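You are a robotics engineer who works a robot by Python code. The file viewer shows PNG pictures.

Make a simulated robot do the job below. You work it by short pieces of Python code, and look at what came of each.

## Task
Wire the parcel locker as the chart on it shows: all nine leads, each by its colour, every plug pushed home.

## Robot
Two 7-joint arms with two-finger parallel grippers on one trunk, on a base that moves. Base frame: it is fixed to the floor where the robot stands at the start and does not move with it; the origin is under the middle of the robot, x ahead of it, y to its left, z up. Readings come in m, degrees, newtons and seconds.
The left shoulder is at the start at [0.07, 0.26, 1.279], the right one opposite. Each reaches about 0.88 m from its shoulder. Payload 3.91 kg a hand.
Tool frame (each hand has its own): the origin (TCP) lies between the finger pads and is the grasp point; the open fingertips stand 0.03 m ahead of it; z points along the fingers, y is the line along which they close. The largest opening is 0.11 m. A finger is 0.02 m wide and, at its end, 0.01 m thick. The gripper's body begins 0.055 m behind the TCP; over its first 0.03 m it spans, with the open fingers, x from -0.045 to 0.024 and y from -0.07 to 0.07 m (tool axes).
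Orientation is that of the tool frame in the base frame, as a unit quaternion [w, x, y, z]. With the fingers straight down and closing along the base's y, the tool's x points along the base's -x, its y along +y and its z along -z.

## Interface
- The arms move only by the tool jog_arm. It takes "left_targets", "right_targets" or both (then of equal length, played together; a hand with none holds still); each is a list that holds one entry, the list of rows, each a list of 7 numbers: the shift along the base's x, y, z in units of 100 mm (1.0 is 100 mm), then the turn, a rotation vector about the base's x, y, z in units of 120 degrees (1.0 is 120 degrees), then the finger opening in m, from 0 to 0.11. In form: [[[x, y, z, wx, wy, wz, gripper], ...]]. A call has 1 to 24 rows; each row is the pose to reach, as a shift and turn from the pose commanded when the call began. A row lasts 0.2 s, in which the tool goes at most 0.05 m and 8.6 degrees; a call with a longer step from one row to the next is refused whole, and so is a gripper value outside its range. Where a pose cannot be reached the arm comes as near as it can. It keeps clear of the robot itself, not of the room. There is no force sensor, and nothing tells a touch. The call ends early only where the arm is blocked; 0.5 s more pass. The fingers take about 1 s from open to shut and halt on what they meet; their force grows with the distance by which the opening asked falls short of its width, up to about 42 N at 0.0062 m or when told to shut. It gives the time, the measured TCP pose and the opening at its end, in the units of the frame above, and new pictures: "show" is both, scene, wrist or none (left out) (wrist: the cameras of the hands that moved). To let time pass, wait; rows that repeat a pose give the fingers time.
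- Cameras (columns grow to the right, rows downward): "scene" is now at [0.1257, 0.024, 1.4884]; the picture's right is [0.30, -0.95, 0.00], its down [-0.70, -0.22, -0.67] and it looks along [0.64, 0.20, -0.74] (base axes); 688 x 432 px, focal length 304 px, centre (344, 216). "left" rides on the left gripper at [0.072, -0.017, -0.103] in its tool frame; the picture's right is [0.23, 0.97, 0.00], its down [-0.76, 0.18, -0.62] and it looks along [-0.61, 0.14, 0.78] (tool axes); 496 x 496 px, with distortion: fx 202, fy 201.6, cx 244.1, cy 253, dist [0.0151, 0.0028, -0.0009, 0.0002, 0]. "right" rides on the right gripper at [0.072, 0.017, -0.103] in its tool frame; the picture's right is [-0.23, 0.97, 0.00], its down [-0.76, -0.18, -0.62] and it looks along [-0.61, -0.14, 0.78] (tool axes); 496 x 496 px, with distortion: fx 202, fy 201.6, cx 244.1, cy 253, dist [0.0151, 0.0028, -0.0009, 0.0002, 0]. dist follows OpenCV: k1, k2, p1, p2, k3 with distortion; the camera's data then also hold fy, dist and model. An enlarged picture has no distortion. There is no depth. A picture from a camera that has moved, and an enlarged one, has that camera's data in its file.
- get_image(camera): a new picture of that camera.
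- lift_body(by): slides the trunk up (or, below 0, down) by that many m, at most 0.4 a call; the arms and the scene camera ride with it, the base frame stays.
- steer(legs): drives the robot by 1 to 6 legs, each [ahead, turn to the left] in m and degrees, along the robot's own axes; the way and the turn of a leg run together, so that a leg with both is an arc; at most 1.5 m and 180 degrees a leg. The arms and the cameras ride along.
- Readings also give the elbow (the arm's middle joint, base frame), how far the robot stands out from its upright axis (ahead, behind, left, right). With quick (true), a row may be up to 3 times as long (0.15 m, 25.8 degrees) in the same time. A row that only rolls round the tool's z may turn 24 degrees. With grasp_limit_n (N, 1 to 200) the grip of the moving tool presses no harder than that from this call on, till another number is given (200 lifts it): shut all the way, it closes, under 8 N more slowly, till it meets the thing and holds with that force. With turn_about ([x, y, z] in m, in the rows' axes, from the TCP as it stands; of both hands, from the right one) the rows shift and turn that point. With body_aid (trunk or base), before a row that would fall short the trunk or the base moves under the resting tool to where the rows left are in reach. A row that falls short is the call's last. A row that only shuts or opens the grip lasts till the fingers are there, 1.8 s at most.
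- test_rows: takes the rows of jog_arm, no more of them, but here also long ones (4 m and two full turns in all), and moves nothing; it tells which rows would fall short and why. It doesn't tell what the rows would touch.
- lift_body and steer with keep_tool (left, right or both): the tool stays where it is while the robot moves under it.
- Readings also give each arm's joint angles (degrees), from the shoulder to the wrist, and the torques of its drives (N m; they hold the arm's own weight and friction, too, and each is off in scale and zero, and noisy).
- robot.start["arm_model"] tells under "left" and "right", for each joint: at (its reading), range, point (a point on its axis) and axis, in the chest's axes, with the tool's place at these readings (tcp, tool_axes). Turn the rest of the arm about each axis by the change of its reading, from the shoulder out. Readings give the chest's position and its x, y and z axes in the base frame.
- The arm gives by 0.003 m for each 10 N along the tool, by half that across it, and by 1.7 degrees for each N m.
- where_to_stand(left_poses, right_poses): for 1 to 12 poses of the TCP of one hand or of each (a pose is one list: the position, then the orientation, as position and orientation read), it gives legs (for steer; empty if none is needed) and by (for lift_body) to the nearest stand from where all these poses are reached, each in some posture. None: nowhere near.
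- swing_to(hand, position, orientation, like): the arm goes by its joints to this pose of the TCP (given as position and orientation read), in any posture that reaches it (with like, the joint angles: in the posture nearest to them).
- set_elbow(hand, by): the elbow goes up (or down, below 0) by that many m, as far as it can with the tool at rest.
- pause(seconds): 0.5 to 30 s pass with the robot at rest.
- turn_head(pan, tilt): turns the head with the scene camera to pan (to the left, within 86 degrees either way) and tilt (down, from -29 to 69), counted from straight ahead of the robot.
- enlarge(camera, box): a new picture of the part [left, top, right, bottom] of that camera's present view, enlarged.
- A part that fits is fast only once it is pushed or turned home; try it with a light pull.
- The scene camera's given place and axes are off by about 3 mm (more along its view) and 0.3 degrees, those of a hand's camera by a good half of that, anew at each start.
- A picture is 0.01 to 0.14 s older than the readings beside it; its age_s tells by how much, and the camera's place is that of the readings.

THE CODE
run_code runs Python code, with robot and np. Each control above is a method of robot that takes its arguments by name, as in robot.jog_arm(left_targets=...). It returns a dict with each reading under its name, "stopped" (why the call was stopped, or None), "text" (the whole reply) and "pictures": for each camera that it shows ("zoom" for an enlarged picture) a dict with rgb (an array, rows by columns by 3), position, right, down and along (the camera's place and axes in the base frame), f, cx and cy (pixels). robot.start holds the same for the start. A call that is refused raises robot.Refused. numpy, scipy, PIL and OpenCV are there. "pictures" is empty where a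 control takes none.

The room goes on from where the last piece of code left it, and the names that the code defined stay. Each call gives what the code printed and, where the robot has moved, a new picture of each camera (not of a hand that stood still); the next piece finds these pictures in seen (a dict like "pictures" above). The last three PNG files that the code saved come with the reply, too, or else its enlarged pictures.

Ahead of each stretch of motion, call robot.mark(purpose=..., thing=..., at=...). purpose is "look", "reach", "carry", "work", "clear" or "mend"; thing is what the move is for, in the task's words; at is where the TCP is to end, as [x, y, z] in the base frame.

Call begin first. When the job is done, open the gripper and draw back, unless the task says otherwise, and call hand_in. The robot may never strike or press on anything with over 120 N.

Request:
begin()

```text
The code runs in /workdir/runs/start0.
time_s: 0.0
left_position: [0.496, 0.4189, 1.3102]
left_orientation: [0.0, 0.001, 1.0, 0.0]
left_gripper_width: 0.1099
left_joint angles: [-28.2, 146.7, 33.3, 87.9, -81.3, 47.8, 122.6]
left_joint torques: [16.53, 9.69, 5.08, -5.43, 0.1, 0.07, 0.1]
left_elbow: [0.2461, 0.4556, 1.5498]
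right_position: [0.3131, -0.046, 1.2672]
right_orientation: [0.0, 0.0, 1.0, 0.001]
right_gripper_width: 0.1098
right_joint angles: [127.0, 8.7, -73.4, 124.9, -83.6, 42.0, -145.8]
right_joint torques: [12.71, 2.43, 6.83, -5.95, 0.05, -0.28, 0.2]
right_elbow: [0.3666, -0.2871, 1.5134]
trunk travel left (down, up): [-0.789, 0.151]
robot x, y, heading: [-0.0008, 0.0014, -0.1]
stands out: [0.549, 0.284, 0.536, 0.365]
chest position: [-0.0, 0.0003, 1.2778]
chest axes: [[1.0, 0.0, -0.0002], [0.0, 1.0, -0.0001], [0.0002, 0.0001, 1.0]]
head pan, tilt: [17.5, 47.6]
at 0 s; pictures: scene, right, left
```

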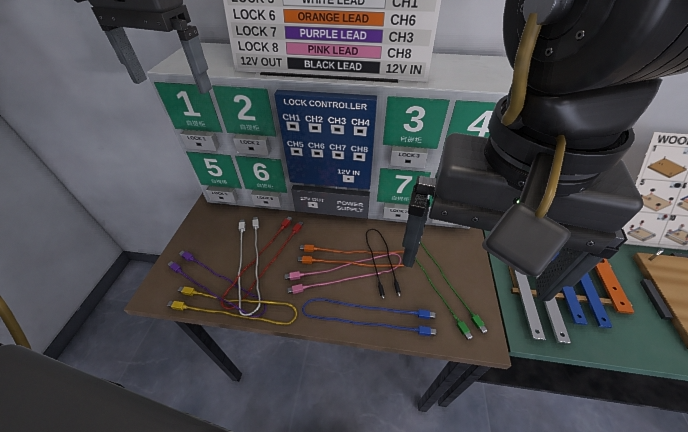

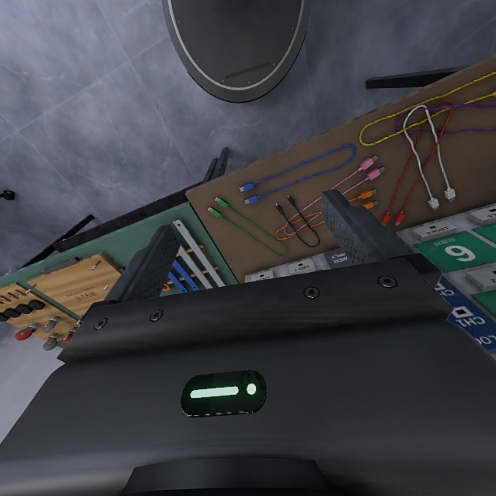

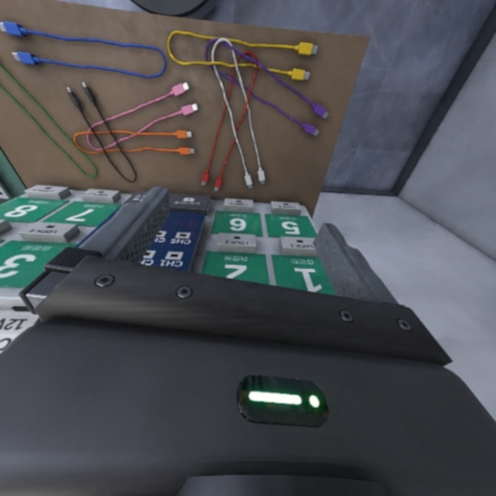

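```python
import json
s=robot.start
for k,v in s.items():
    if k not in('pictures','text'): print(k, v)
for c,p in s['pictures'].items():
    print(c,{k:(v if k!='rgb' else v.shape) for k,v in p.items()})
print([m for m in dir(robot) if not m.startswith('_')])
r=robot.enlarge(camera='scene',box=[220,0,450,144])
r=robot.enlarge(camera='scene',box=[140,70,380,220])
r=robot.enlarge(camera='scene',box=[150,200,390,350])
```

```text
stopped None
time_s 0.0
left_position [0.496, 0.4189, 1.3102]
left_orientation [0.0, 0.001, 1.0, 0.0]
left_gripper_width 0.1099
left_joint angles [-28.2, 146.7, 33.3, 87.9, -81.3, 47.8, 122.6]
left_joint torques [16.53, 9.69, 5.08, -5.43, 0.1, 0.07, 0.1]
left_elbow [0.2461, 0.4556, 1.5498]
right_position [0.3131, -0.046, 1.2672]
right_orientation [0.0, 0.0, 1.0, 0.001]
right_gripper_width 0.1098
right_joint angles [127.0, 8.7, -73.4, 124.9, -83.6, 42.0, -145.8]
right_joint torques [12.71, 2.43, 6.83, -5.95, 0.05, -0.28, 0.2]
right_elbow [0.3666, -0.2871, 1.5134]
trunk travel left (down, up) [-0.789, 0.151]
robot x, y, heading [-0.0008, 0.0014, -0.1]
stands out [0.549, 0.284, 0.536, 0.365]
chest position [-0.0, 0.0003, 1.2778]
chest axes [[1.0, 0.0, -0.0002], [0.0, 1.0, -0.0001], [0.0002, 0.0001, 1.0]]
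head pan, tilt [17.5, 47.6]
arm_model {'left': {'at': [-28.19, 146.68, 33.29, 87.86, -81.31, 47.8, 122.57], 'range': [[-66.0, 170.0], [-23.0, 147.0], [-147.0, 147.0], [2.0, 144.0], [-84.0, 84.0], [-115.0, 115.0], [-172.0, 172.0]], 'point': [[0.0698, 0.1876, 0.0001], [0.0698, 0.26, 0.0001], [0.1146, 0.3223, 0.0837], [0.2464, 0.4536, 0.2748], [0.4649, 0.3695, 0.2743], [0.4959, 0.4179, 0.2222], [0.4959, 0.4179, 0.1672]], 'axis': [[0.0, -1.0, -0.0001], [0.8814, 0.0001, -0.4723], [-0.3946, -0.5493, -0.7366], [0.2669, 0.6986, -0.6639], [-0.3616, -0.566, -0.7409], [-0.8427, 0.5384, 0.0], [-0.0001, -0.0001, 1.0]], 'slides': [False, False, False, False, False, False, False], 'tcp': [0.4959, 0.4179, 0.0322], 'tool_axes': [[-1.0, 0.0, -0.0001], [0.0, 1.0, 0.0001], [0.0001, 0.0001, -1.0]]}, 'right': {'at': [127.05, 8.7, -73.4, 124.9, -83.65, 41.97, -145.78], 'range': [[-66.0, 170.0], [-23.0, 147.0], [-147.0, 147.0], [2.0, 144.0], [-84.0, 84.0], [-115.0, 115.0], [-172.0, 172.0]], 'point': [[0.0698, -0.188, 0.0001], [0.0698, -0.2603, 0.0], [0.1594, -0.2775, 0.0677], [0.3666, -0.2882, 0.2352], [0.2701, -0.0749, 0.2369], [0.313, -0.0457, 0.1793], [0.313, -0.0457, 0.1243]], 'axis': [[0.0, -1.0, -0.0001], [0.6026, 0.0001, -0.7981], [0.7889, -0.1514, 0.5956], [-0.612, -0.2824, 0.7387], [0.6147, 0.4179, 0.669], [-0.5623, 0.8269, 0.0001], [0.0002, 0.0003, -1.0]], 'slides': [False, False, False, False, False, False, False], 'tcp': [0.3131, -0.0457, -0.0107], 'tool_axes': [[-1.0, 0.0001, -0.0002], [0.0001, 1.0, 0.0003], [0.0002, 0.0003, -1.0]]}}
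scene {'position': array([0.1257, 0.024 , 1.4884]), 'right': array([ 3.003e-01, -9.538e-01,  1.000e-04]), 'down': array([-0.7046, -0.2219, -0.6741]), 'along': array([ 0.643 ,  0.2024, -0.7387]), 'f': 304.2, 'cx': 344.0, 'cy': 216.0, 'age_s': 0.035, 'rgb': (432, 688, 3)}
right {'position': array([ 0.241 , -0.0283,  1.3696]), 'right': array([ 2.269e-01,  9.739e-01, -9.000e-04]), 'down': array([ 0.7623, -0.1771,  0.6224]), 'along': array([ 0.606 , -0.142 , -0.7826]), 'f': 202.0, 'cx': 244.1, 'cy': 253.0, 'fy': 201.6, 'dist': array([ 0.0151,  0.0028, -0.0009,  0.0002,  0.    ]), 'model': 'radial', 'age_s': 0.029, 'rgb': (496, 496, 3)}
left {'position': array([0.4241, 0.4009, 1.4129]), 'right': array([-0.2273,  0.9738,  0.0016]), 'down': array([0.7614, 0.1767, 0.6237]), 'along': array([ 0.6071,  0.143 , -0.7816]), 'f': 202.0, 'cx': 244.1, 'cy': 253.0, 'fy': 201.6, 'dist': array([ 0.0151,  0.0028, -0.0009,  0.0002,  0.    ]), 'model': 'radial', 'age_s': 0.029, 'rgb': (496, 496, 3)}
['Refused', 'start']
at 0 s; pictures: 002_zoom.png, 003_zoom.png, 004_zoom.png
```

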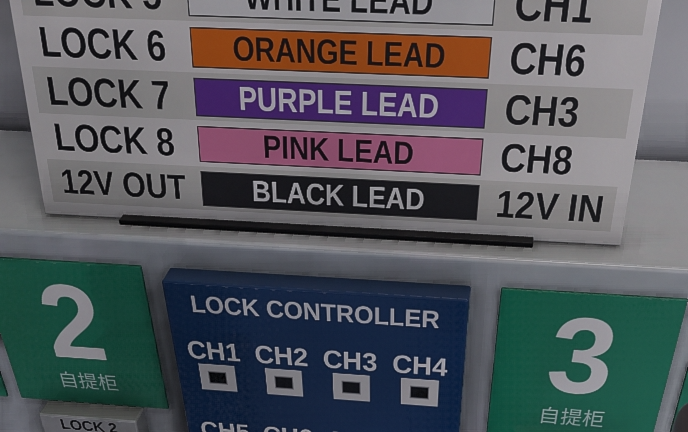

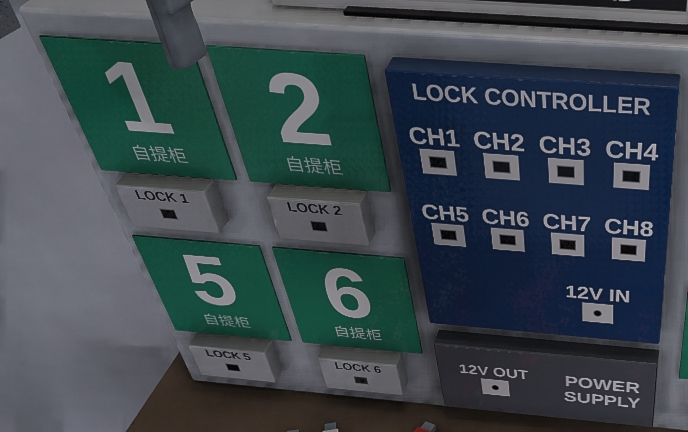

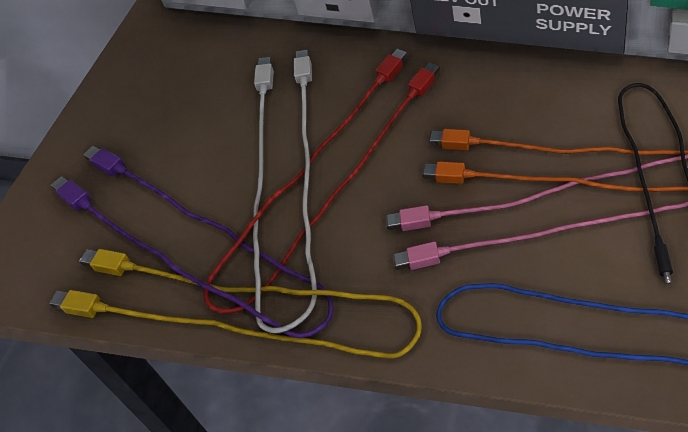

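```python
from PIL import Image
import cv2
S0=robot.start['pictures']
def save(p,name):
    Image.fromarray(p['rgb'] if isinstance(p,dict) else p).save(name)
Z={}
def zoom(name,box,cam='scene'):
    r=robot.enlarge(camera=cam,box=box); p=r['pictures']['zoom']; Z[name]=p; return p
p=zoom('a',[155,240,270,320]); print({k:(v if k!='rgb' else v.shape) for k,v in p.items()})
zoom('b',[220,205,335,300])
zoom('c',[355,220,500,345])
```

```text
{'position': array([0.1257, 0.024 , 1.4884]), 'right': array([ 3.003e-01, -9.538e-01,  1.000e-04]), 'down': array([-0.7046, -0.2219, -0.6741]), 'along': array([ 0.643 ,  0.2024, -0.7387]), 'f': 1642.4, 'cx': 1054.1, 'cy': -129.6, 'age_s': 0.035, 'rgb': (432, 688, 3)}
at 0 s; pictures: 005_zoom.png, 006_zoom.png, 007_zoom.png
```

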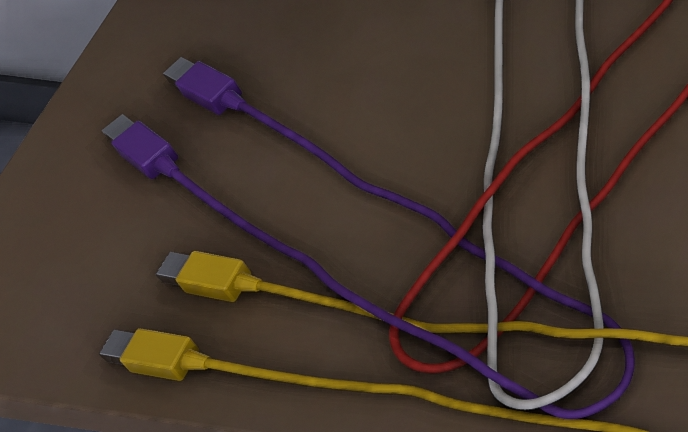

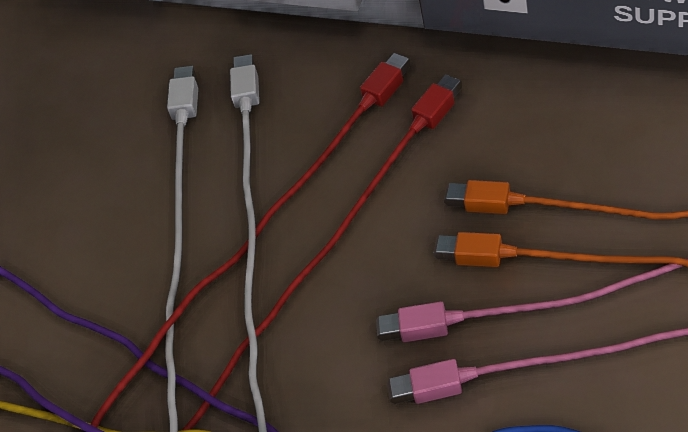

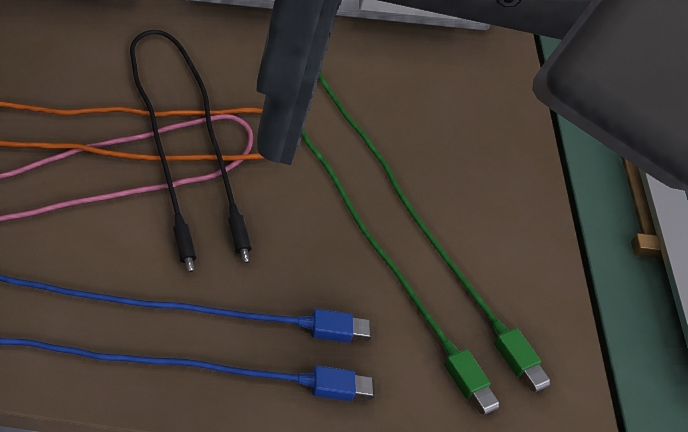

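```python
robot.mark(purpose="look",thing="wiring chart",at=[0.496,0.419,1.31])
r=robot.turn_head(pan=17.5,tilt=24)
print(r['text'])
S1=r['pictures']['scene']
zoom('chart',[215,10,455,210])
zoom('panelL',[150,200,380,345])
```

```text
time_s: 1.3
left_position: [0.496, 0.4189, 1.3102]
left_orientation: [0.0, 0.001, 1.0, 0.0]
left_gripper_width: 0.1099
left_joint angles: [-28.2, 146.7, 33.3, 87.9, -81.3, 47.8, 122.6]
left_joint torques: [16.39, 9.35, 5.09, -4.91, 0.07, -0.02, 0.13]
left_elbow: [0.2461, 0.4556, 1.5498]
right_position: [0.313, -0.046, 1.2672]
right_orientation: [0.0, 0.0, 1.0, 0.001]
right_gripper_width: 0.1098
right_joint angles: [127.0, 8.7, -73.4, 124.9, -83.6, 42.0, -145.8]
right_joint torques: [12.83, 2.29, 6.89, -6.06, 0.02, -0.27, 0.18]
right_elbow: [0.3666, -0.2871, 1.5134]
trunk travel left (down, up): [-0.789, 0.151]
robot x, y, heading: [-0.0008, 0.0014, -0.1]
stands out: [0.549, 0.284, 0.536, 0.365]
chest position: [-0.0, 0.0003, 1.2778]
chest axes: [[1.0, 0.0, -0.0002], [0.0, 1.0, -0.0001], [0.0002, 0.0001, 1.0]]
head pan, tilt: [17.5, 24.0]
at 1 s; pictures: scene, 009_zoom.png, 010_zoom.png
```

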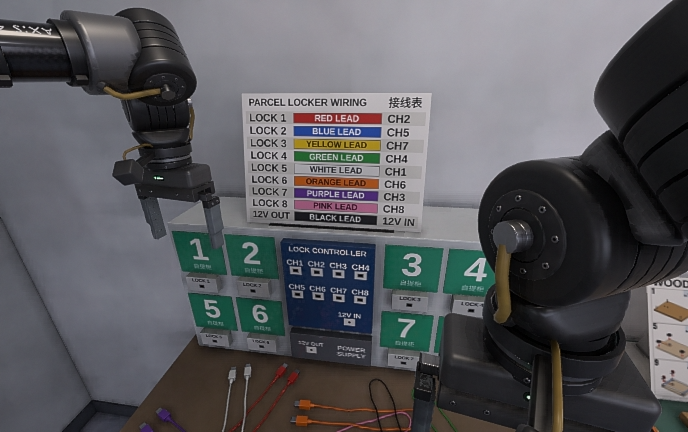

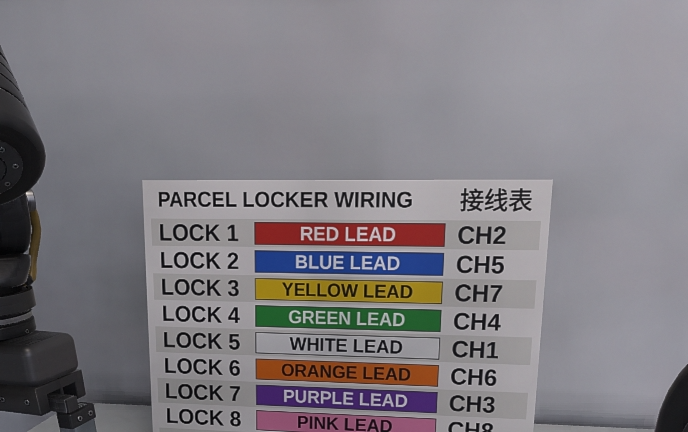

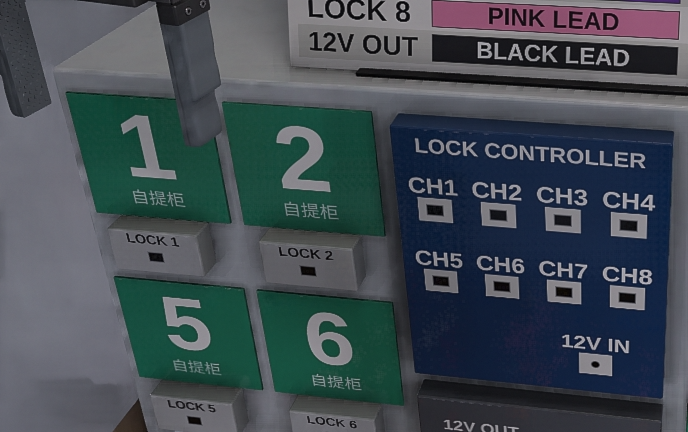

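```python
def ray(p,u,v):
    fx=p['f']; fy=p.get('fy',fx)
    if 'dist' in p and p['dist'] is not None:
        K=np.array([[fx,0,p['cx']],[0,fy,p['cy']],[0,0,1.]])
        x,y=cv2.undistortPoints(np.array([[[u,v]]],float),K,np.array(p['dist'],float))[0,0]
    else:
        x=(u-p['cx'])/fx; y=(v-p['cy'])/fy
    d=x*np.array(p['right'])+y*np.array(p['down'])+np.array(p['along'])
    return np.array(p['position'],float),d/np.linalg.norm(d)
def proj(p,X):
    X=np.atleast_2d(X)-np.array(p['position'])
    c=np.stack([X@p['right'],X@p['down'],X@p['along']],1)
    fx=p['f']; fy=p.get('fy',fx)
    if 'dist' in p and p['dist'] is not None:
        K=np.array([[fx,0,p['cx']],[0,fy,p['cy']],[0,0,1.]])
        uv=cv2.projectPoints(c.reshape(-1,1,3),np.zeros(3),np.zeros(3),K,np.array(p['dist'],float))[0][:,0]
    else:
        uv=np.stack([c[:,0]/c[:,2]*fx+p['cx'],c[:,1]/c[:,2]*fy+p['cy']],1)
    return uv if len(uv)>1 else uv[0]
def tri(obs):
    A=np.zeros((3,3));b=np.zeros(3);rs=[]
    for p,u,v in obs:
        o,d=ray(p,u,v);M=np.eye(3)-np.outer(d,d);A+=M;b+=M@o;rs.append((o,d))
    X=np.linalg.solve(A,b)
    return X,[float(np.linalg.norm(np.cross(X-o,d))) for o,d in rs]
def onplane(p,u,v,n,c):
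    o,d=ray(p,u,v);n=np.array(n,float);t=(c-o@n)/(d@n);return o+t*d
def onz(p,u,v,z): return onplane(p,u,v,[0,0,1],z)
np.set_printoptions(precision=4,suppress=True,linewidth=160)
zoom('L1',[160,160,340,300],'left')
zoom('L2',[160,20,340,200],'left')
zoom('L3',[0,150,200,300],'left')
```

```text
at 1 s; pictures: 012_zoom.png, 013_zoom.png, 014_zoom.png
```

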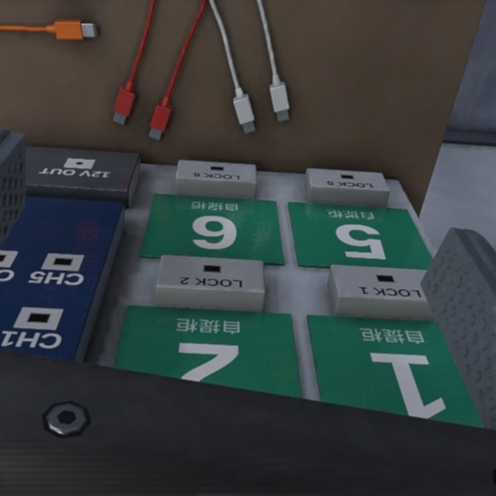

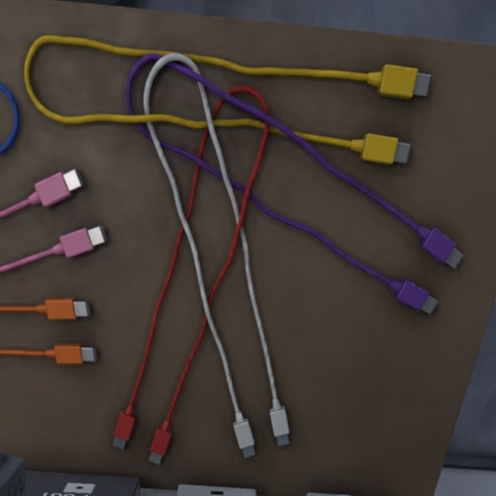

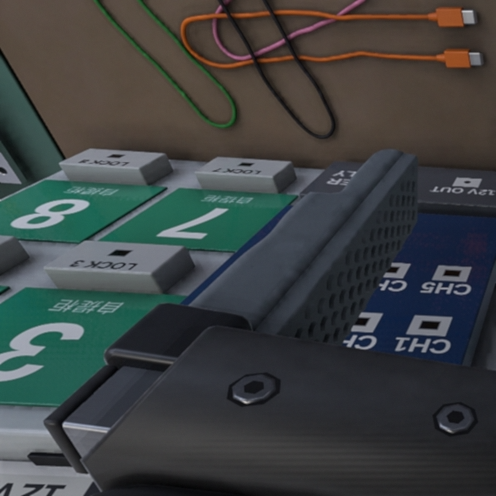

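```python
P=Z['panelL'];L=Z['L1']
for n,a,b in [('lock1',(155.5,257.5),(385,278.5)),('lock2',(308,271),(212,268.5)),('lock5',(194.5,421),(347,177)),('ch1',(435,210),(39,317.5)),('ch5',(440.5,280.5),(63,262))]:
    print(n,tri([(P,*a),(L,*b)]))
L=Z['L2'];A=Z['a'];B=Z['b']
for n,pa,a,b in [('y1',A,(157,350),(399,80)),('y2',A,(213,272),(379,148)),('p1',A,(143,144),(439,244)),('p2',A,(207,83),(414,295)),('w1',B,(182,95),(279,420)),('w2',B,(244,83),(244,433)),('r1',B,(382,81),(161,441)),('r2',B,(433,103),(124,425)),('o1',B,(488,194),(68,353)),('o2',B,(478,247),(60,308)),('pk1',B,(422,318),(76,241)),('pk2',B,(435,378),(51,188))]:
    print(n,tri([(pa,*a),(L,*b)]))
import os
print(os.listdir('.'))
im=Image.open('003_zoom.png'); print(im.info)
```

```text
lock1 (array([0.6642, 0.594 , 1.0189]), [0.0010650667175633043, 0.0010650667175633028])
lock2 (array([0.6819, 0.4459, 1.0263]), [0.0018015456020386994, 0.0018015456020385983])
lock5 (array([0.6633, 0.5924, 0.8219]), [0.0004559093820812983, 0.0004559093820813026])
ch1 (array([0.697 , 0.326 , 1.1049]), [0.002289011370878131, 0.0022890113708780545])
ch5 (array([0.6978, 0.3263, 1.0331]), [0.0022191331016703153, 0.0022191331016702667])
y1 (array([0.3284, 0.5148, 0.7922]), [0.0009022738601470236, 0.0009022738601469473])
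y2 (array([0.3697, 0.5154, 0.7915]), [0.0005781366525795008, 0.0005781366525794949])
p1 (array([0.4195, 0.5943, 0.7905]), [0.000995563497849002, 0.00099556349784894])
p2 (array([0.4621, 0.5903, 0.7867]), [0.0010743584134556086, 0.001074358413455685])
w1 (array([0.6028, 0.4968, 0.7902]), [0.0005530532830658713, 0.0005530532830656716])
w2 (array([0.6252, 0.4632, 0.7894]), [0.0006353122705027915, 0.0006353122705028658])
r1 (array([0.6543, 0.3753, 0.7903]), [0.0008920243827015878, 0.0008920243827014321])
r2 (array([0.6448, 0.3337, 0.7932]), [0.0011058864718553876, 0.001105886471855215])
o1 (array([0.5858, 0.2711, 0.7946]), [0.0010251983135162698, 0.0010251983135162082])
o2 (array([0.5473, 0.2618, 0.795 ]), [0.0011999872897969848, 0.0011999872897970308])
pk1 (array([0.4906, 0.2737, 0.7965]), [0.0006434630054882143, 0.0006434630054880439])
pk2 (array([0.4574, 0.2509, 0.797 ]), [0.0009556113549354859, 0.0009556113549356299])
['now.json', '.link', '.new', '.mark', '.shown', 'printed.txt', 'pics']
Traceback (most recent call last):
  File "code5", line 10, in <module>
    im=Image.open('003_zoom.png'); print(im.info)
FileNotFoundError: [Errno 2] No such file or directory: '003_zoom.png'
at 1 s; pictures: none, as the robot has not moved
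```

```python
print(os.listdir('pics'))
zoom('ctl',[275,245,385,335])
zoom('ch15',[285,262,330,305])
zoom('lk12',[185,270,275,305])
```

```text
['001_scene.png', '001_right.png', '007_zoom.json', '012_zoom.json', '004_zoom.png', '013_zoom.json', '011_right.json', '000_scene.png', '003_zoom.json', '005_zoom.png', '000_left.json', '011_scene.png', '001_right.json', '000_left.png', '011_scene.json', '002_zoom.json', '000_scene.json', '012_zoom.png', '011_right.png', '011_left.png', '007_zoom.png', '010_zoom.json', '014_zoom.json', '009_zoom.png', '000_right.png', '011_left.json', '014_zoom.png', '001_left.png', '001_left.json', '008_scene.png', '006_zoom.json', '006_zoom.png', '004_zoom.json', '010_zoom.png', '013_zoom.png', '008_scene.json', '003_zoom.png', '009_zoom.json', '002_zoom.png', '005_zoom.json', '001_scene.json', '000_right.json']
at 1 s; pictures: 015_zoom.png, 016_zoom.png, 017_zoom.png
```

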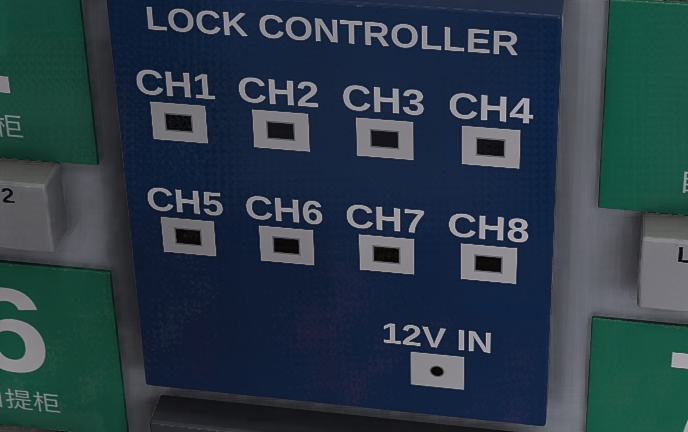

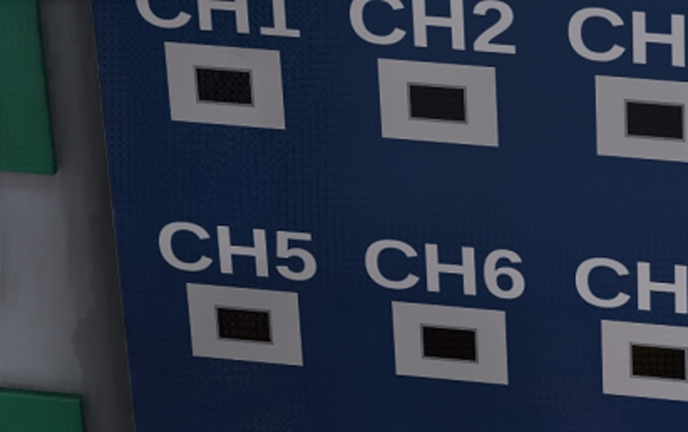

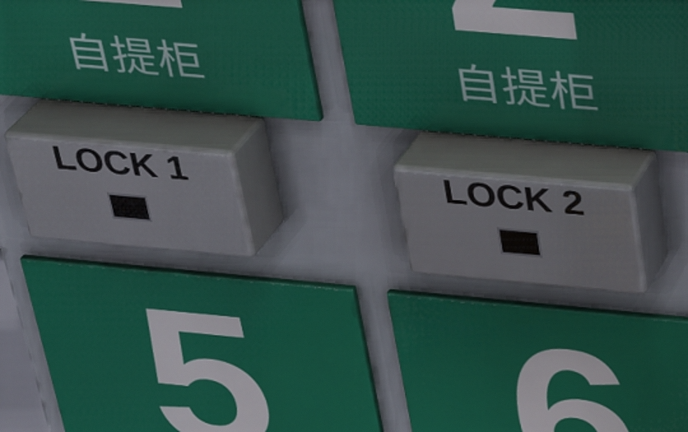

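```python
zoom('R1',[195,170,335,310],'right')
zoom('R2',[290,130,430,270],'right')
zoom('lk34',[375,270,500,380])
```

```text
at 1 s; pictures: 018_zoom.png, 019_zoom.png, 020_zoom.png
```

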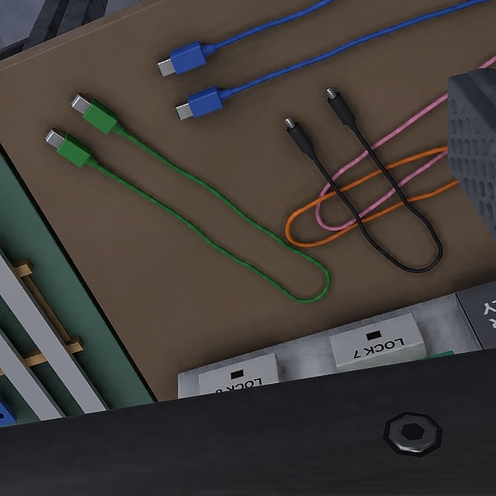

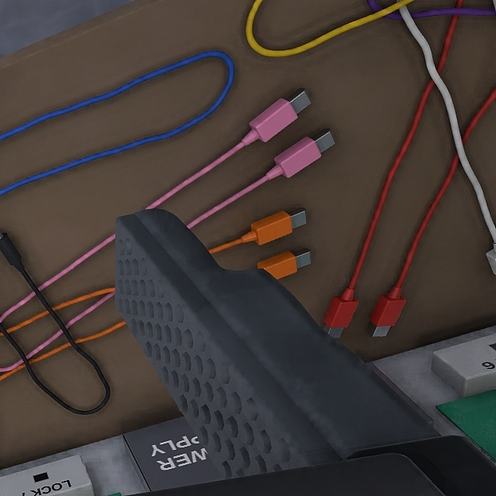

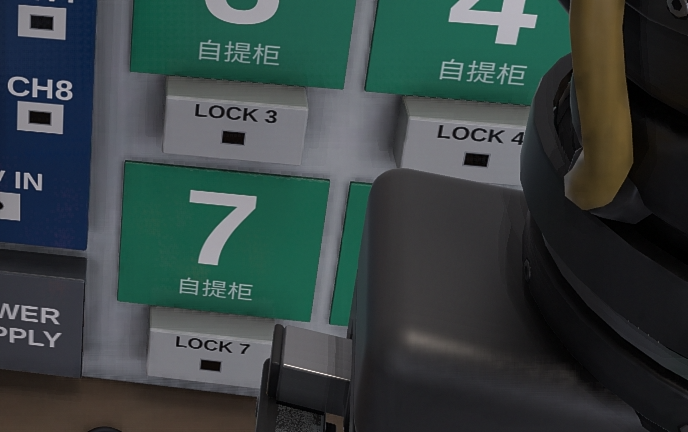

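```python
def loadpic(n):
    d=json.load(open(f'pics/{n}.json')); 
    d={k:(np.array(v) if isinstance(v,list) else v) for k,v in d.items()}
    d['rgb']=np.array(Image.open(f'pics/{n}.png').convert('RGB')); return d
print(open('pics/003_zoom.json').read())
K=Z['lk34'];L3=Z['L3'];R1=Z['R1'];C=Z['c']
print('lock3',tri([(K,233,138),(L3,120,253)]))
print('lock7',tri([(K,210,365.5),(L3,245,162),(R1,374,335)]))
print('lock7',tri([(K,210,365.5),(L3,245,162)]))
print('lock8',tri([(L3,116,157),(R1,237,374)]))
for n,a,b in [('bl1',(333,322),(205,101)),('bl2',(335,379),(186,58)),('g1',(466,369),(98,116)),('g2',(516,347),(71,151)),('bk1',(184,240),(341,109)),('bk2',(240,232),(299,138))]:
    print(n,tri([(C,*a),(R1,*b)]))
```

```text
{"position": [0.1257, 0.024, 1.4884], "right": [0.3003, -0.9538, 0.0001], "down": [-0.7046, -0.2219, -0.6741], "along": [0.643, 0.2024, -0.7387], "f": 871.9, "cx": 584.8, "cy": 419.5, "age_s": 0.035}
lock3 (array([0.7392, 0.0523, 1.0346]), [0.002154958002474584, 0.0021549580024746266])
lock7 (array([0.7363, 0.0534, 0.8464]), [0.0036659774158248337, 0.0005978723444453553, 0.003534299067186018])
lock7 (array([0.7384, 0.0512, 0.8405]), [0.0009112209052082184, 0.0009112209052084708])
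lock8 (array([ 0.7621, -0.0844,  0.8475]), [2.5164450933765734e-07, 2.516445097366181e-07])
bl1 (array([ 0.4854, -0.0613,  0.8009]), [0.001974724300085654, 0.001974724300085802])
bl2 (array([ 0.4508, -0.0694,  0.7897]), [0.001564087574459501, 0.0015640875744594804])
g1 (array([ 0.4854, -0.1545,  0.7861]), [0.0005896920030095643, 0.0005896920030095327])
g2 (array([ 0.5171, -0.1903,  0.7757]), [2.4411894005926957e-05, 2.441189400594829e-05])
bk1 (array([0.5222, 0.0502, 0.7912]), [0.0024104920453792466, 0.0024104920453792977])
bk2 (array([0.5419, 0.012 , 0.7897]), [0.002354010119635744, 0.002354010119635805])
at 1 s; pictures: none, as the robot has not moved
```

```python
from scipy.spatial.transform import Rotation as Rot
from scipy.optimize import least_squares
from scipy import ndimage as ndi
def darkc(p,u,v,r=14):
    g=p['rgb'].astype(float).mean(2)
    u0,v0=int(round(u)),int(round(v))
    a,b=max(v0-r,0),max(u0-r,0)
    c=g[a:v0+r+1,b:u0+r+1]
    c4=cv2.resize(c,None,fx=4,fy=4,interpolation=cv2.INTER_CUBIC)
    cy,cx=(v0-a)*4+2,(u0-b)*4+2
    dk=c4[max(cy-4,0):cy+5,max(cx-4,0):cx+5].min(); br=np.percentile(c4,75)
    m=c4<(dk+br)/2
    lab,n=ndi.label(m); l=lab[cy,cx]
    if l==0: return None
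    ys,xs=np.nonzero(ndi.binary_fill_holes(lab==l))
    return (b+(xs.mean()+.5)/4,a+(ys.mean()+.5)/4)
z3=loadpic('003_zoom');z2=loadpic('002_zoom')
OBS=[]
def ob(cam,p,name,u,v,r=14,auto=True):
    q=darkc(p,u,v,r) if auto else None
    if q is None or np.hypot(q[0]-u,q[1]-v)>3: 
        if auto: print('manual',cam,name,q,(u,v))
        q=(u+.5,v+.5)
    OBS.append((cam,p,name,q[0],q[1]))
for n,u,v in [('L1',168,213),('L2',319,226),('L5',233,367),('L6',361,380),('C1',438,162),('C2',501,166),('C3',565,171),('C4',631,176),('C5',448,234),('C6',507,239),('C7',567,244),('C8',628,249),('IN',597,313),('OUT',495,387)]: ob('scene',z3,n,u,v,11 if n not in('IN','OUT') else 7)
for n,u,v in [('C1',179,122),('C2',281,130),('C3',384,138),('C4',490,147),('C5',188,236),('C6',286,245),('C7',386,254),('C8',488,263),('IN',436,371)]: ob('scene',Z['ctl'],n,u,v,18 if n!='IN' else 12)
for n,u,v in [('L1',129,207),('L2',519,242)]: ob('scene',Z['lk12'],n,u,v,30)
for n,u,v in [('L3',233,138),('L4',476,159),('L7',210,365)]: ob('scene',K,n,u,v,18)
for n,u,v in [('L1',385,278),('L2',212,268),('L5',347,177),('L6',217,168),('C1',39,317),('C5',63,262),('OUT',80,163)]: ob('left',Z['L1'],n,u,v,10,auto=n!='OUT')
for n,u,v in [('L3',120,253),('L7',245,162),('L8',116,157),('C1',430,326),('C5',452,273)]: ob('left',L3,n,u,v,10)
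for n,u,v in [('L7',374,335),('L8',237,374)]: ob('right',R1,n,u,v,10)
ob('right',Z['R2'],'L7',40,477,10)
PL=[]
for n,pa,a,b in [('y1',A,(157,350),(399,80)),('y2',A,(213,272),(379,148)),('p1',A,(143,144),(439,244)),('p2',A,(207,83),(414,295)),('w1',B,(182,95),(279,420)),('w2',B,(244,83),(244,433)),('r1',B,(382,81),(161,441)),('r2',B,(433,103),(124,425)),('o1',B,(488,194),(68,353)),('o2',B,(478,247),(60,308)),('pk1',B,(422,318),(76,241)),('pk2',B,(435,378),(51,188))]:
    PL+= [('scene',pa,n,*a),('left',Z['L2'],n,*b)]
for n,a,b in [('bl1',(333,322),(205,101)),('bl2',(335,379),(186,58)),('g1',(466,369),(98,116)),('g2',(516,347),(71,151))]:
    PL+= [('scene',C,n,*a),('right',R1,n,*b)]
PL+=[('right',Z['R2'],'pk2',274,119),('right',Z['R2'],'pk1',297,156),('right',Z['R2'],'o2',273,224),('right',Z['R2'],'r2',341,312),('right',Z['R2'],'r1',388,310)]
def corr(p,c):
    q=dict(p); R=np.stack([p['right'],p['down'],p['along']],1)
    q['position']=np.array(p['position'])+R@c[:3]
    R2=R@Rot.from_rotvec(c[3:]).as_matrix()
    q['right'],q['down'],q['along']=R2.T
    return q
def layout(x):
    ox,oy,th,zl,zu,a1,a2,dc,zc1,zc2,pc,uin,zin,uo,zo,do=x
    n=np.array([np.cos(th),np.sin(th),0]);l=np.array([-np.sin(th),np.cos(th),0]);O=np.array([ox,oy,0]);e=np.array([0,0,1.])
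    S={}
    for i,u in enumerate([a2,a1,-a1,-a2]):
        S[f'L{i+1}']=O+l*u+e*zu; S[f'L{i+5}']=O+l*u+e*zl
        S[f'C{i+1}']=O+l*pc*(1.5-i)+e*zc1+n*dc; S[f'C{i+5}']=O+l*pc*(1.5-i)+e*zc2+n*dc
    S['IN']=O+l*uin+e*zin+n*dc; S['OUT']=O+l*uo+e*zo+n*do
    return S
pn=sorted(set(o[2] for o in PL))
x0=np.r_[0.71,0.25,0.12,0.83,1.025,0.195,0.345,0,1.1,1.03,0.05,-0.05,0.95,0.04,0.85,0,np.zeros(18),0.79]
x0=np.r_[x0,np.concatenate([tri([(o[1],o[3],o[4]) for o in PL if o[2]==n])[0][:2] for n in pn])]
def res(x):
    S=layout(x[:16]);cc={'scene':x[16:22],'left':x[22:28],'right':x[28:34]}
    for i,n in enumerate(pn): S[n]=np.r_[x[35+2*i:37+2*i],x[34]]
    r=[]
    for cam,p,n,u,v in OBS: r+=list((proj(corr(p,cc[cam]),S[n])-(u,v))/0.6)
    for cam,p,n,u,v in PL: r+=list((proj(corr(p,cc[cam]),S[n])-(u,v))/2)
    r+=list(cc['scene']/np.array([.003,.003,.005,.005,.005,.005]))
    for c in('left','right'): r+=list(cc[c]/np.array([.0018,.0018,.003,.003,.003,.003]))
    return np.array(r)
f=least_squares(res,x0,loss='soft_l1');X=f.x
print(f.cost,np.std(f.fun)); print(X[:16],np.degrees(X[2]));print(X[16:34].reshape(3,6),X[34])
print(np.sqrt(np.diag(np.linalg.inv(f.jac.T@f.jac)))[:35])
SK=layout(X[:16]);
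for k in sorted(SK):print(k,SK[k])
for i,n in enumerate(pn):print(n,X[35+2*i:37+2*i])
for o,r in zip(OBS,f.fun[:2*len(OBS)].reshape(-1,2)):
    if abs(r).max()>1.5: print(o[0],o[2],r*0.6)
```

```text
manual left L7 None (245, 162)
12.525555941694194 0.4109553791816226
[ 0.7043  0.2491  0.1595  0.8506  1.0407  0.1954  0.3356 -0.      1.1129  1.0427  0.0521 -0.0521  0.9696  0.0525  0.8577  0.0015] 9.139644164547954
[[ 0.0003 -0.0008  0.0016  0.006  -0.0023  0.0059]
 [-0.0004 -0.0008  0.0022  0.0012 -0.0025 -0.0003]
 [ 0.0007  0.0001  0.0006  0.0027  0.0018  0.0026]] 0.8077931996437157
[0.0036 0.0016 0.0012 0.0047 0.0035 0.0011 0.0019 0.0006 0.003  0.0034 0.0003 0.0004 0.0039 0.0006 0.0048 0.001  0.0018 0.0016 0.0006 0.0024 0.0015 0.0005
 0.0016 0.0016 0.0023 0.002  0.0016 0.0012 0.0017 0.0016 0.002  0.0029 0.0027 0.0022 0.0048]
C1 [0.6919 0.3262 1.1129]
C2 [0.7001 0.2748 1.1129]
C3 [0.7084 0.2233 1.1129]
C4 [0.7167 0.1719 1.1129]
C5 [0.6919 0.3262 1.0427]
C6 [0.7001 0.2748 1.0427]
C7 [0.7084 0.2233 1.0427]
C8 [0.7167 0.1719 1.0427]
IN [0.7125 0.1976 0.9696]
L1 [0.651  0.5804 1.0407]
L2 [0.6732 0.442  1.0407]
L3 [0.7353 0.0562 1.0407]
L4 [ 0.7576 -0.0823  1.0407]
L5 [0.651  0.5804 0.8506]
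L6 [0.6732 0.442  0.8506]
L7 [0.7353 0.0562 0.8506]
L8 [ 0.7576 -0.0823  0.8506]
OUT [0.6974 0.3011 0.8577]
bl1 [ 0.4839 -0.0574]
bl2 [ 0.4451 -0.0641]
g1 [ 0.4768 -0.1456]
g2 [ 0.5022 -0.1769]
o1 [0.583  0.2717]
o2 [0.5447 0.2628]
p1 [0.4203 0.5873]
p2 [0.4609 0.5808]
pk1 [0.4902 0.2742]
pk2 [0.4576 0.2523]
r1 [0.6484 0.3723]
r2 [0.6407 0.3324]
w1 [0.5986 0.4918]
w2 [0.62   0.4586]
y1 [0.3312 0.5103]
y2 [0.3715 0.5107]
left L7 [0.3926 1.5934]
at 1 s; pictures: none, as the robot has not moved
```

```python
CC={'scene':X[16:22].copy(),'left':X[22:28].copy(),'right':X[28:34].copy()}
def ortho(p,cam,c,z,size=0.1,res_=0.00025,ang=0):
    # top view: image up = heading ang (deg), image right = to the right of it
    n=int(size/res_);a=np.radians(ang)
    f_=np.array([np.cos(a),np.sin(a),0]);r_=np.array([np.sin(a),-np.cos(a),0])
    ii,jj=np.mgrid[0:n,0:n]
    P_=np.array([c[0],c[1],z])+((n/2-ii-.5)*res_)[...,None]*f_+((jj+.5-n/2)*res_)[...,None]*r_
    uv=proj(corr(p,CC[cam]),P_.reshape(-1,3)).reshape(n,n,2).astype(np.float32)-0.5
    return cv2.remap(p['rgb'],uv[...,0],uv[...,1],cv2.INTER_CUBIC)
def grid(im,step=40):
    im=im.copy();n=im.shape[0]
    o=im.copy()
    for k in range(-20,21):
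        q=n//2+k*step
        if 0<=q<n:
            col=(0,255,255) if k==0 else (255,255,255)
            cv2.line(o,(q,0),(q,n),col,1);cv2.line(o,(0,q),(n,q),col,1)
    return cv2.addWeighted(o,0.3,im,0.7,0)
def bright(im,g=0.7): return (255*(im/255.)**g).astype(np.uint8)
ims=[grid(bright(ortho(A,'scene',(0.3312,0.5103),0.808,ang=100))),grid(bright(ortho(Z['L2'],'left',(0.3312,0.5103),0.808,ang=100))),grid(bright(ortho(B,'scene',(0.583,0.2717),0.808,ang=103)))]
ims2=[grid(bright(ortho(C,'scene',(0.53,0.03),0.803,ang=-155))),grid(bright(ortho(R1,'right',(0.53,0.03),0.803,ang=-155))),grid(bright(ortho(C,'scene',(0.4768,-0.1456),0.808,ang=-140)))]
save(np.vstack([np.hstack(ims),np.hstack(ims2)]),'o.png')
full=ortho(S0['scene'],'scene',(0.52,0.22),0.8,size=1.0,res_=0.001,ang=0)
save(grid(bright(full),100),'full.png')
```

```text
at 1 s; pictures: o.png, full.png
```

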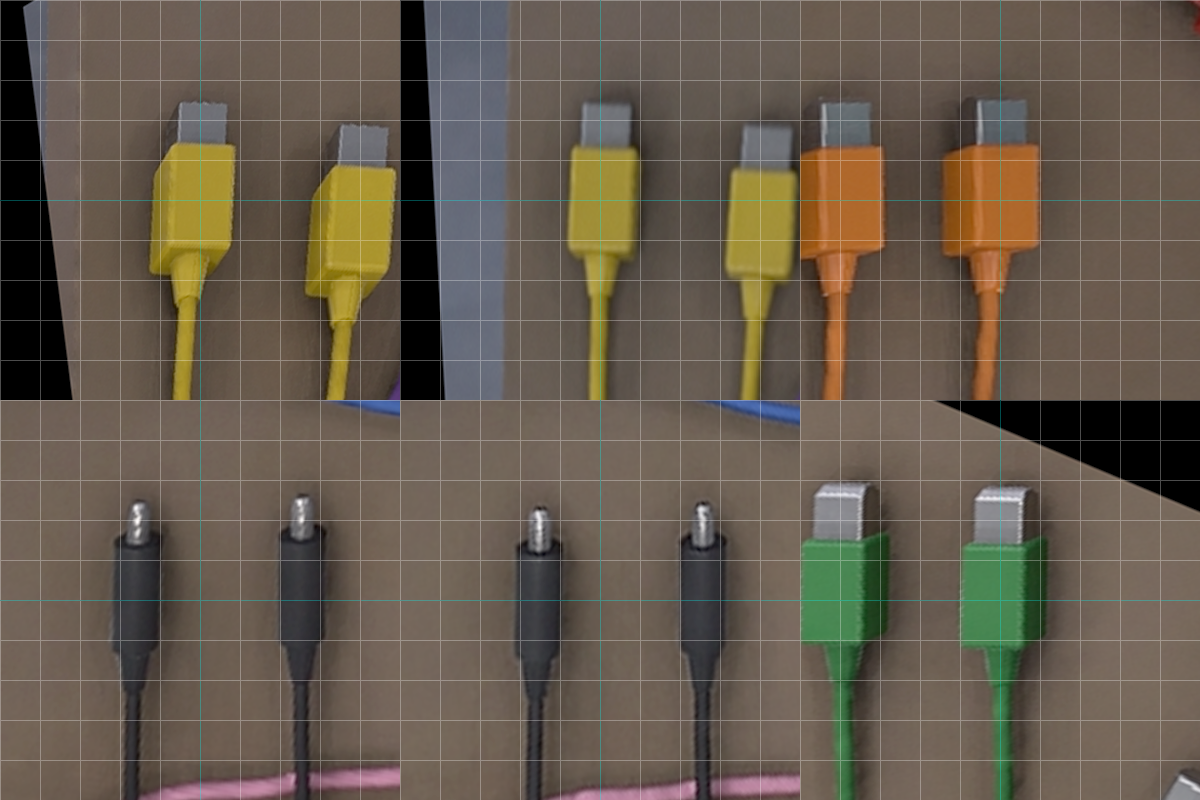

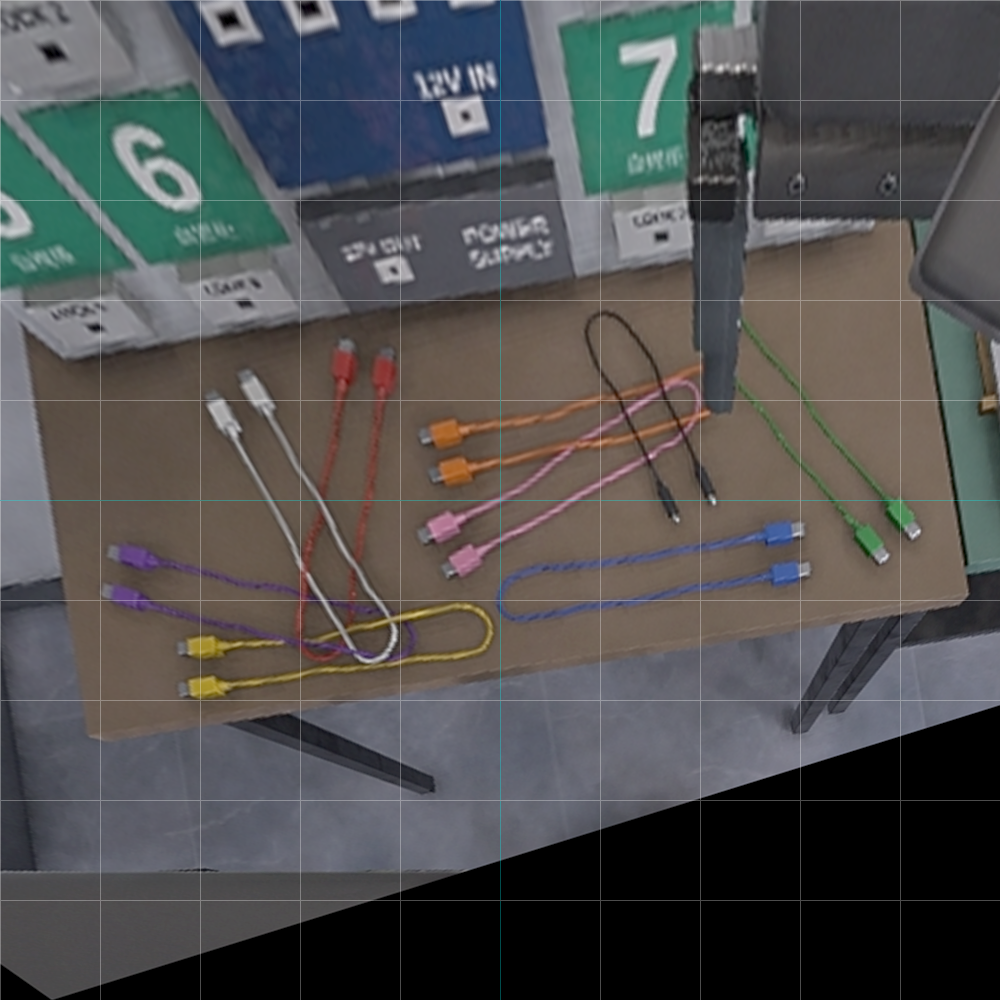

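```python
AM=robot.start['arm_model']
def rod(a,t):
    K=np.array([[0,-a[2],a[1]],[a[2],0,-a[0]],[-a[1],a[0],0]]);return np.eye(3)+np.sin(t)*K+(1-np.cos(t))*K@K
MD={}
for h in AM:
    m=AM[h];ax=np.array(m['axis']);ax/=np.linalg.norm(ax,axis=1)[:,None]
    MD[h]=dict(at=np.radians(m['at']),rg=np.radians(m['range']),pt=np.array(m['point']),ax=ax,tcp=np.array(m['tcp']),R=np.array(m['tool_axes']).T)
def fk(h,q):
    m=MD[h];R=np.eye(3);t=np.zeros(3);P_=[];A_=[]
    for i in range(7):
        P_.append(R@m['pt'][i]+t);A_.append(R@m['ax'][i])
        Ri=rod(m['ax'][i],q[i]-m['at'][i]);t=t+R@(m['pt'][i]-Ri@m['pt'][i]);R=R@Ri
    return R@m['tcp']+t,R@m['R'],np.array(P_),np.array(A_)
def logR(R): return Rot.from_matrix(R).as_rotvec()
def ik(h,p,R,q0,it=60,marg=np.radians(2),cen=0.0):
    m=MD[h];q=np.array(q0,float);lo=m['rg'][:,0]+marg;hi=m['rg'][:,1]-marg;q=np.clip(q,lo,hi)
    for k in range(it):
        t,Rt,P_,A_=fk(h,q);e=np.r_[p-t,0.25*logR(R@Rt.T)]
        if np.linalg.norm(e)<2e-4 and (cen==0 or k>8): return q,True
        J=np.vstack([np.cross(A_,t-P_).T,0.25*A_.T]);free=np.ones(7,bool)
        for _ in range(3):
            Jf=J*free;Ji=Jf.T@np.linalg.inv(Jf@Jf.T+1e-4*np.eye(6));dq=Ji@e
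            if cen and k<8:
                mid=(lo+hi)/2;g=-((q-mid)/((hi-lo)/2))**5*cen
                dq=dq+(np.diag(free*1.)-Ji@Jf)@g
            bad=free&(((q<=lo+1e-9)&(dq<0))|((q>=hi-1e-9)&(dq>0)))
            if not bad.any():break
            free&=~bad
        s=max(1,np.abs(dq).max()/0.4);q=np.clip(q+dq/s,lo,hi)
    return q,False
def Rh(head,pitch=30):
    a=np.radians(head);t=np.radians(pitch)
    f_=np.array([np.cos(a),np.sin(a),0]);l_=np.array([-np.sin(a),np.cos(a),0]);u_=np.array([0,0,1.])
    z=np.sin(t)*f_-np.cos(t)*u_;x=np.cross(l_,z)
    return np.stack([x,l_,z],1)
def quat(R): q=Rot.from_matrix(R).as_quat();return [float(q[3]),float(q[0]),float(q[1]),float(q[2])]
def qmat(q): return Rot.from_quat([q[1],q[2],q[3],q[0]]).as_matrix()
rng=np.random.default_rng(0)
def allik(h,p,R,n=30):
    out=[]
    for i in range(n):
        q0=rng.uniform(MD[h]['rg'][:,0],MD[h]['rg'][:,1])
        q,ok=ik(h,p,R,q0,40)
        if ok: out.append(q)
    return out
TH=np.degrees(X[2])
def margin(h,q): return np.degrees(np.minimum(q-MD[h]['rg'][:,0],MD[h]['rg'][:,1]-q)).min()
ch=np.array([0,0,1.12])
import time;t0=time.time()
for h,name,pt,hd in [('left','C6',SK['C6'],TH),('left','L5',SK['L5'],TH),('left','bk1',np.array([.522,.05,.8]),-155),('left','y1',np.array([.33,.51,.8]),98),('right','L8',SK['L8'],TH),('right','bk1',np.array([.522,.05,.8]),-155),('right','g1',np.array([.477,-.146,.8]),-140)]:
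    R=Rh(hd);p=pt-0.03*R[:,2]-(0.015*np.array([np.cos(X[2]),np.sin(X[2]),0]) if hd==TH else 0)
    so=allik(h,p-ch,R,40);print(h,name,len(so))
    so.sort(key=lambda q:fk(h,q)[2][3][2])
    for q in so[::max(1,len(so)//5)]: print('   ',np.degrees(q).round(0),'elbow',(fk(h,q)[2][3]+ch).round(2))
print(time.time()-t0)
```

```text
left C6 6
    [ 118.   29. -104.   84.  -79.   -2.  153.] elbow [0.38 0.42 1.28]
    [ 132.   23. -132.   89.  -57.   10.  163.] elbow [0.35 0.39 1.34]
    [ 132.   23. -133.   89.  -57.   10.  163.] elbow [0.35 0.39 1.34]
    [ 137.  -21.  145.   91.   37.   17. -152.] elbow [0.33 0.14 1.37]
    [ 137.  -21.  145.   91.   37.   17. -152.] elbow [0.33 0.14 1.37]
    [ 137.  -21.  145.   91.   37.   17. -152.] elbow [0.33 0.14 1.37]
left L5 24
    [  43.   17.   29.   84.   16. -102.  -41.] elbow [0.34 0.38 0.88]
    [  45.   14.   39.   84.  -11. -102.  -23.] elbow [0.34 0.37 0.88]
    [  48.   25.    6.   72.   79. -108.  -85.] elbow [0.34 0.42 0.92]
    [ 63.  60. -44.  73. -76. -26.  97.] elbow [0.26 0.58 1.05]
    [  91.    5.   93.   73.   76.  -26. -157.] elbow [0.44 0.33 1.13]
    [-56. 129.  19.  83. -25.   5. 134.] elbow [0.29 0.55 1.23]
left bk1 8
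    [  91.    1. -109.   54.  -82.   41.  -14.] elbow [0.45 0.24 1.12]
    [  91.    1. -109.   54.  -82.   41.  -14.] elbow [0.45 0.24 1.12]
    [  91.    1. -109.   54.  -82.   42.  -14.] elbow [0.45 0.24 1.12]
    [  91.    1. -109.   54.  -82.   42.  -14.] elbow [0.45 0.24 1.12]
    [  91.    1. -109.   54.  -82.   41.  -14.] elbow [0.45 0.24 1.12]
    [  93.    1. -114.   57.  -76.   45.   -9.] elbow [0.45 0.24 1.13]
    [ 101.    1. -131.   67.  -50.   55.    9.] elbow [0.45 0.24 1.17]
    [ 105.   -1. -144.   72.  -27.   58.   24.] elbow [0.44 0.23 1.19]
left y1 17
    [ 65. -21.  72. 134.  82. -16. -96.] elbow [0.4  0.15 0.98]
    [ 65. -21.  72. 134.  82. -16. -96.] elbow [0.4  0.15 0.98]
    [-62. 134.  26. 134. -75. -16. -93.] elbow [0.32 0.52 1.22]
    [114.  -4. 145. 133.   4. -17. -95.] elbow [0.43 0.25 1.25]
    [114.  -4. 145. 133.   3. -17. -95.] elbow [0.43 0.25 1.25]
    [-57. 145.  10. 133. -58. -16. -94.] elbow [0.35 0.47 1.26]
right L8 18
    [ 49. -10. -15.  73.   7. -93.   2.] elbow [ 0.37 -0.19  0.9 ]
    [ 54. -14. -20.  64.  58. -90. -42.] elbow [ 0.38 -0.16  0.93]
    [ 55. -17. -17.  61.  66. -87. -51.] elbow [ 0.38 -0.14  0.94]
    [ 80.   8. -67.  57. -75. -37. 116.] elbow [ 0.44 -0.29  1.07]
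    [ 83.   9. -75.  59. -72. -31. 121.] elbow [ 0.45 -0.29  1.08]
    [ 86.   9. -83.  60. -69. -25. 125.] elbow [ 0.45 -0.29  1.1 ]
right bk1 0
right g1 5
    [ 101.   -4. -128.   76.  -82.   37.  -62.] elbow [ 0.44 -0.21  1.17]
    [ 106.   -7. -140.   80.  -67.   45.  -55.] elbow [ 0.43 -0.19  1.2 ]
    [ 109.   -9. -145.   82.  -59.   48.  -51.] elbow [ 0.43 -0.18  1.21]
    [ 109.   -9. -145.   82.  -59.   48.  -51.] elbow [ 0.43 -0.18  1.21]
    [ 109.   -9. -145.   82.  -59.   48.  -51.] elbow [ 0.43 -0.18  1.21]
8.434256553649902
at 1 s; pictures: none, as the robot has not moved
```

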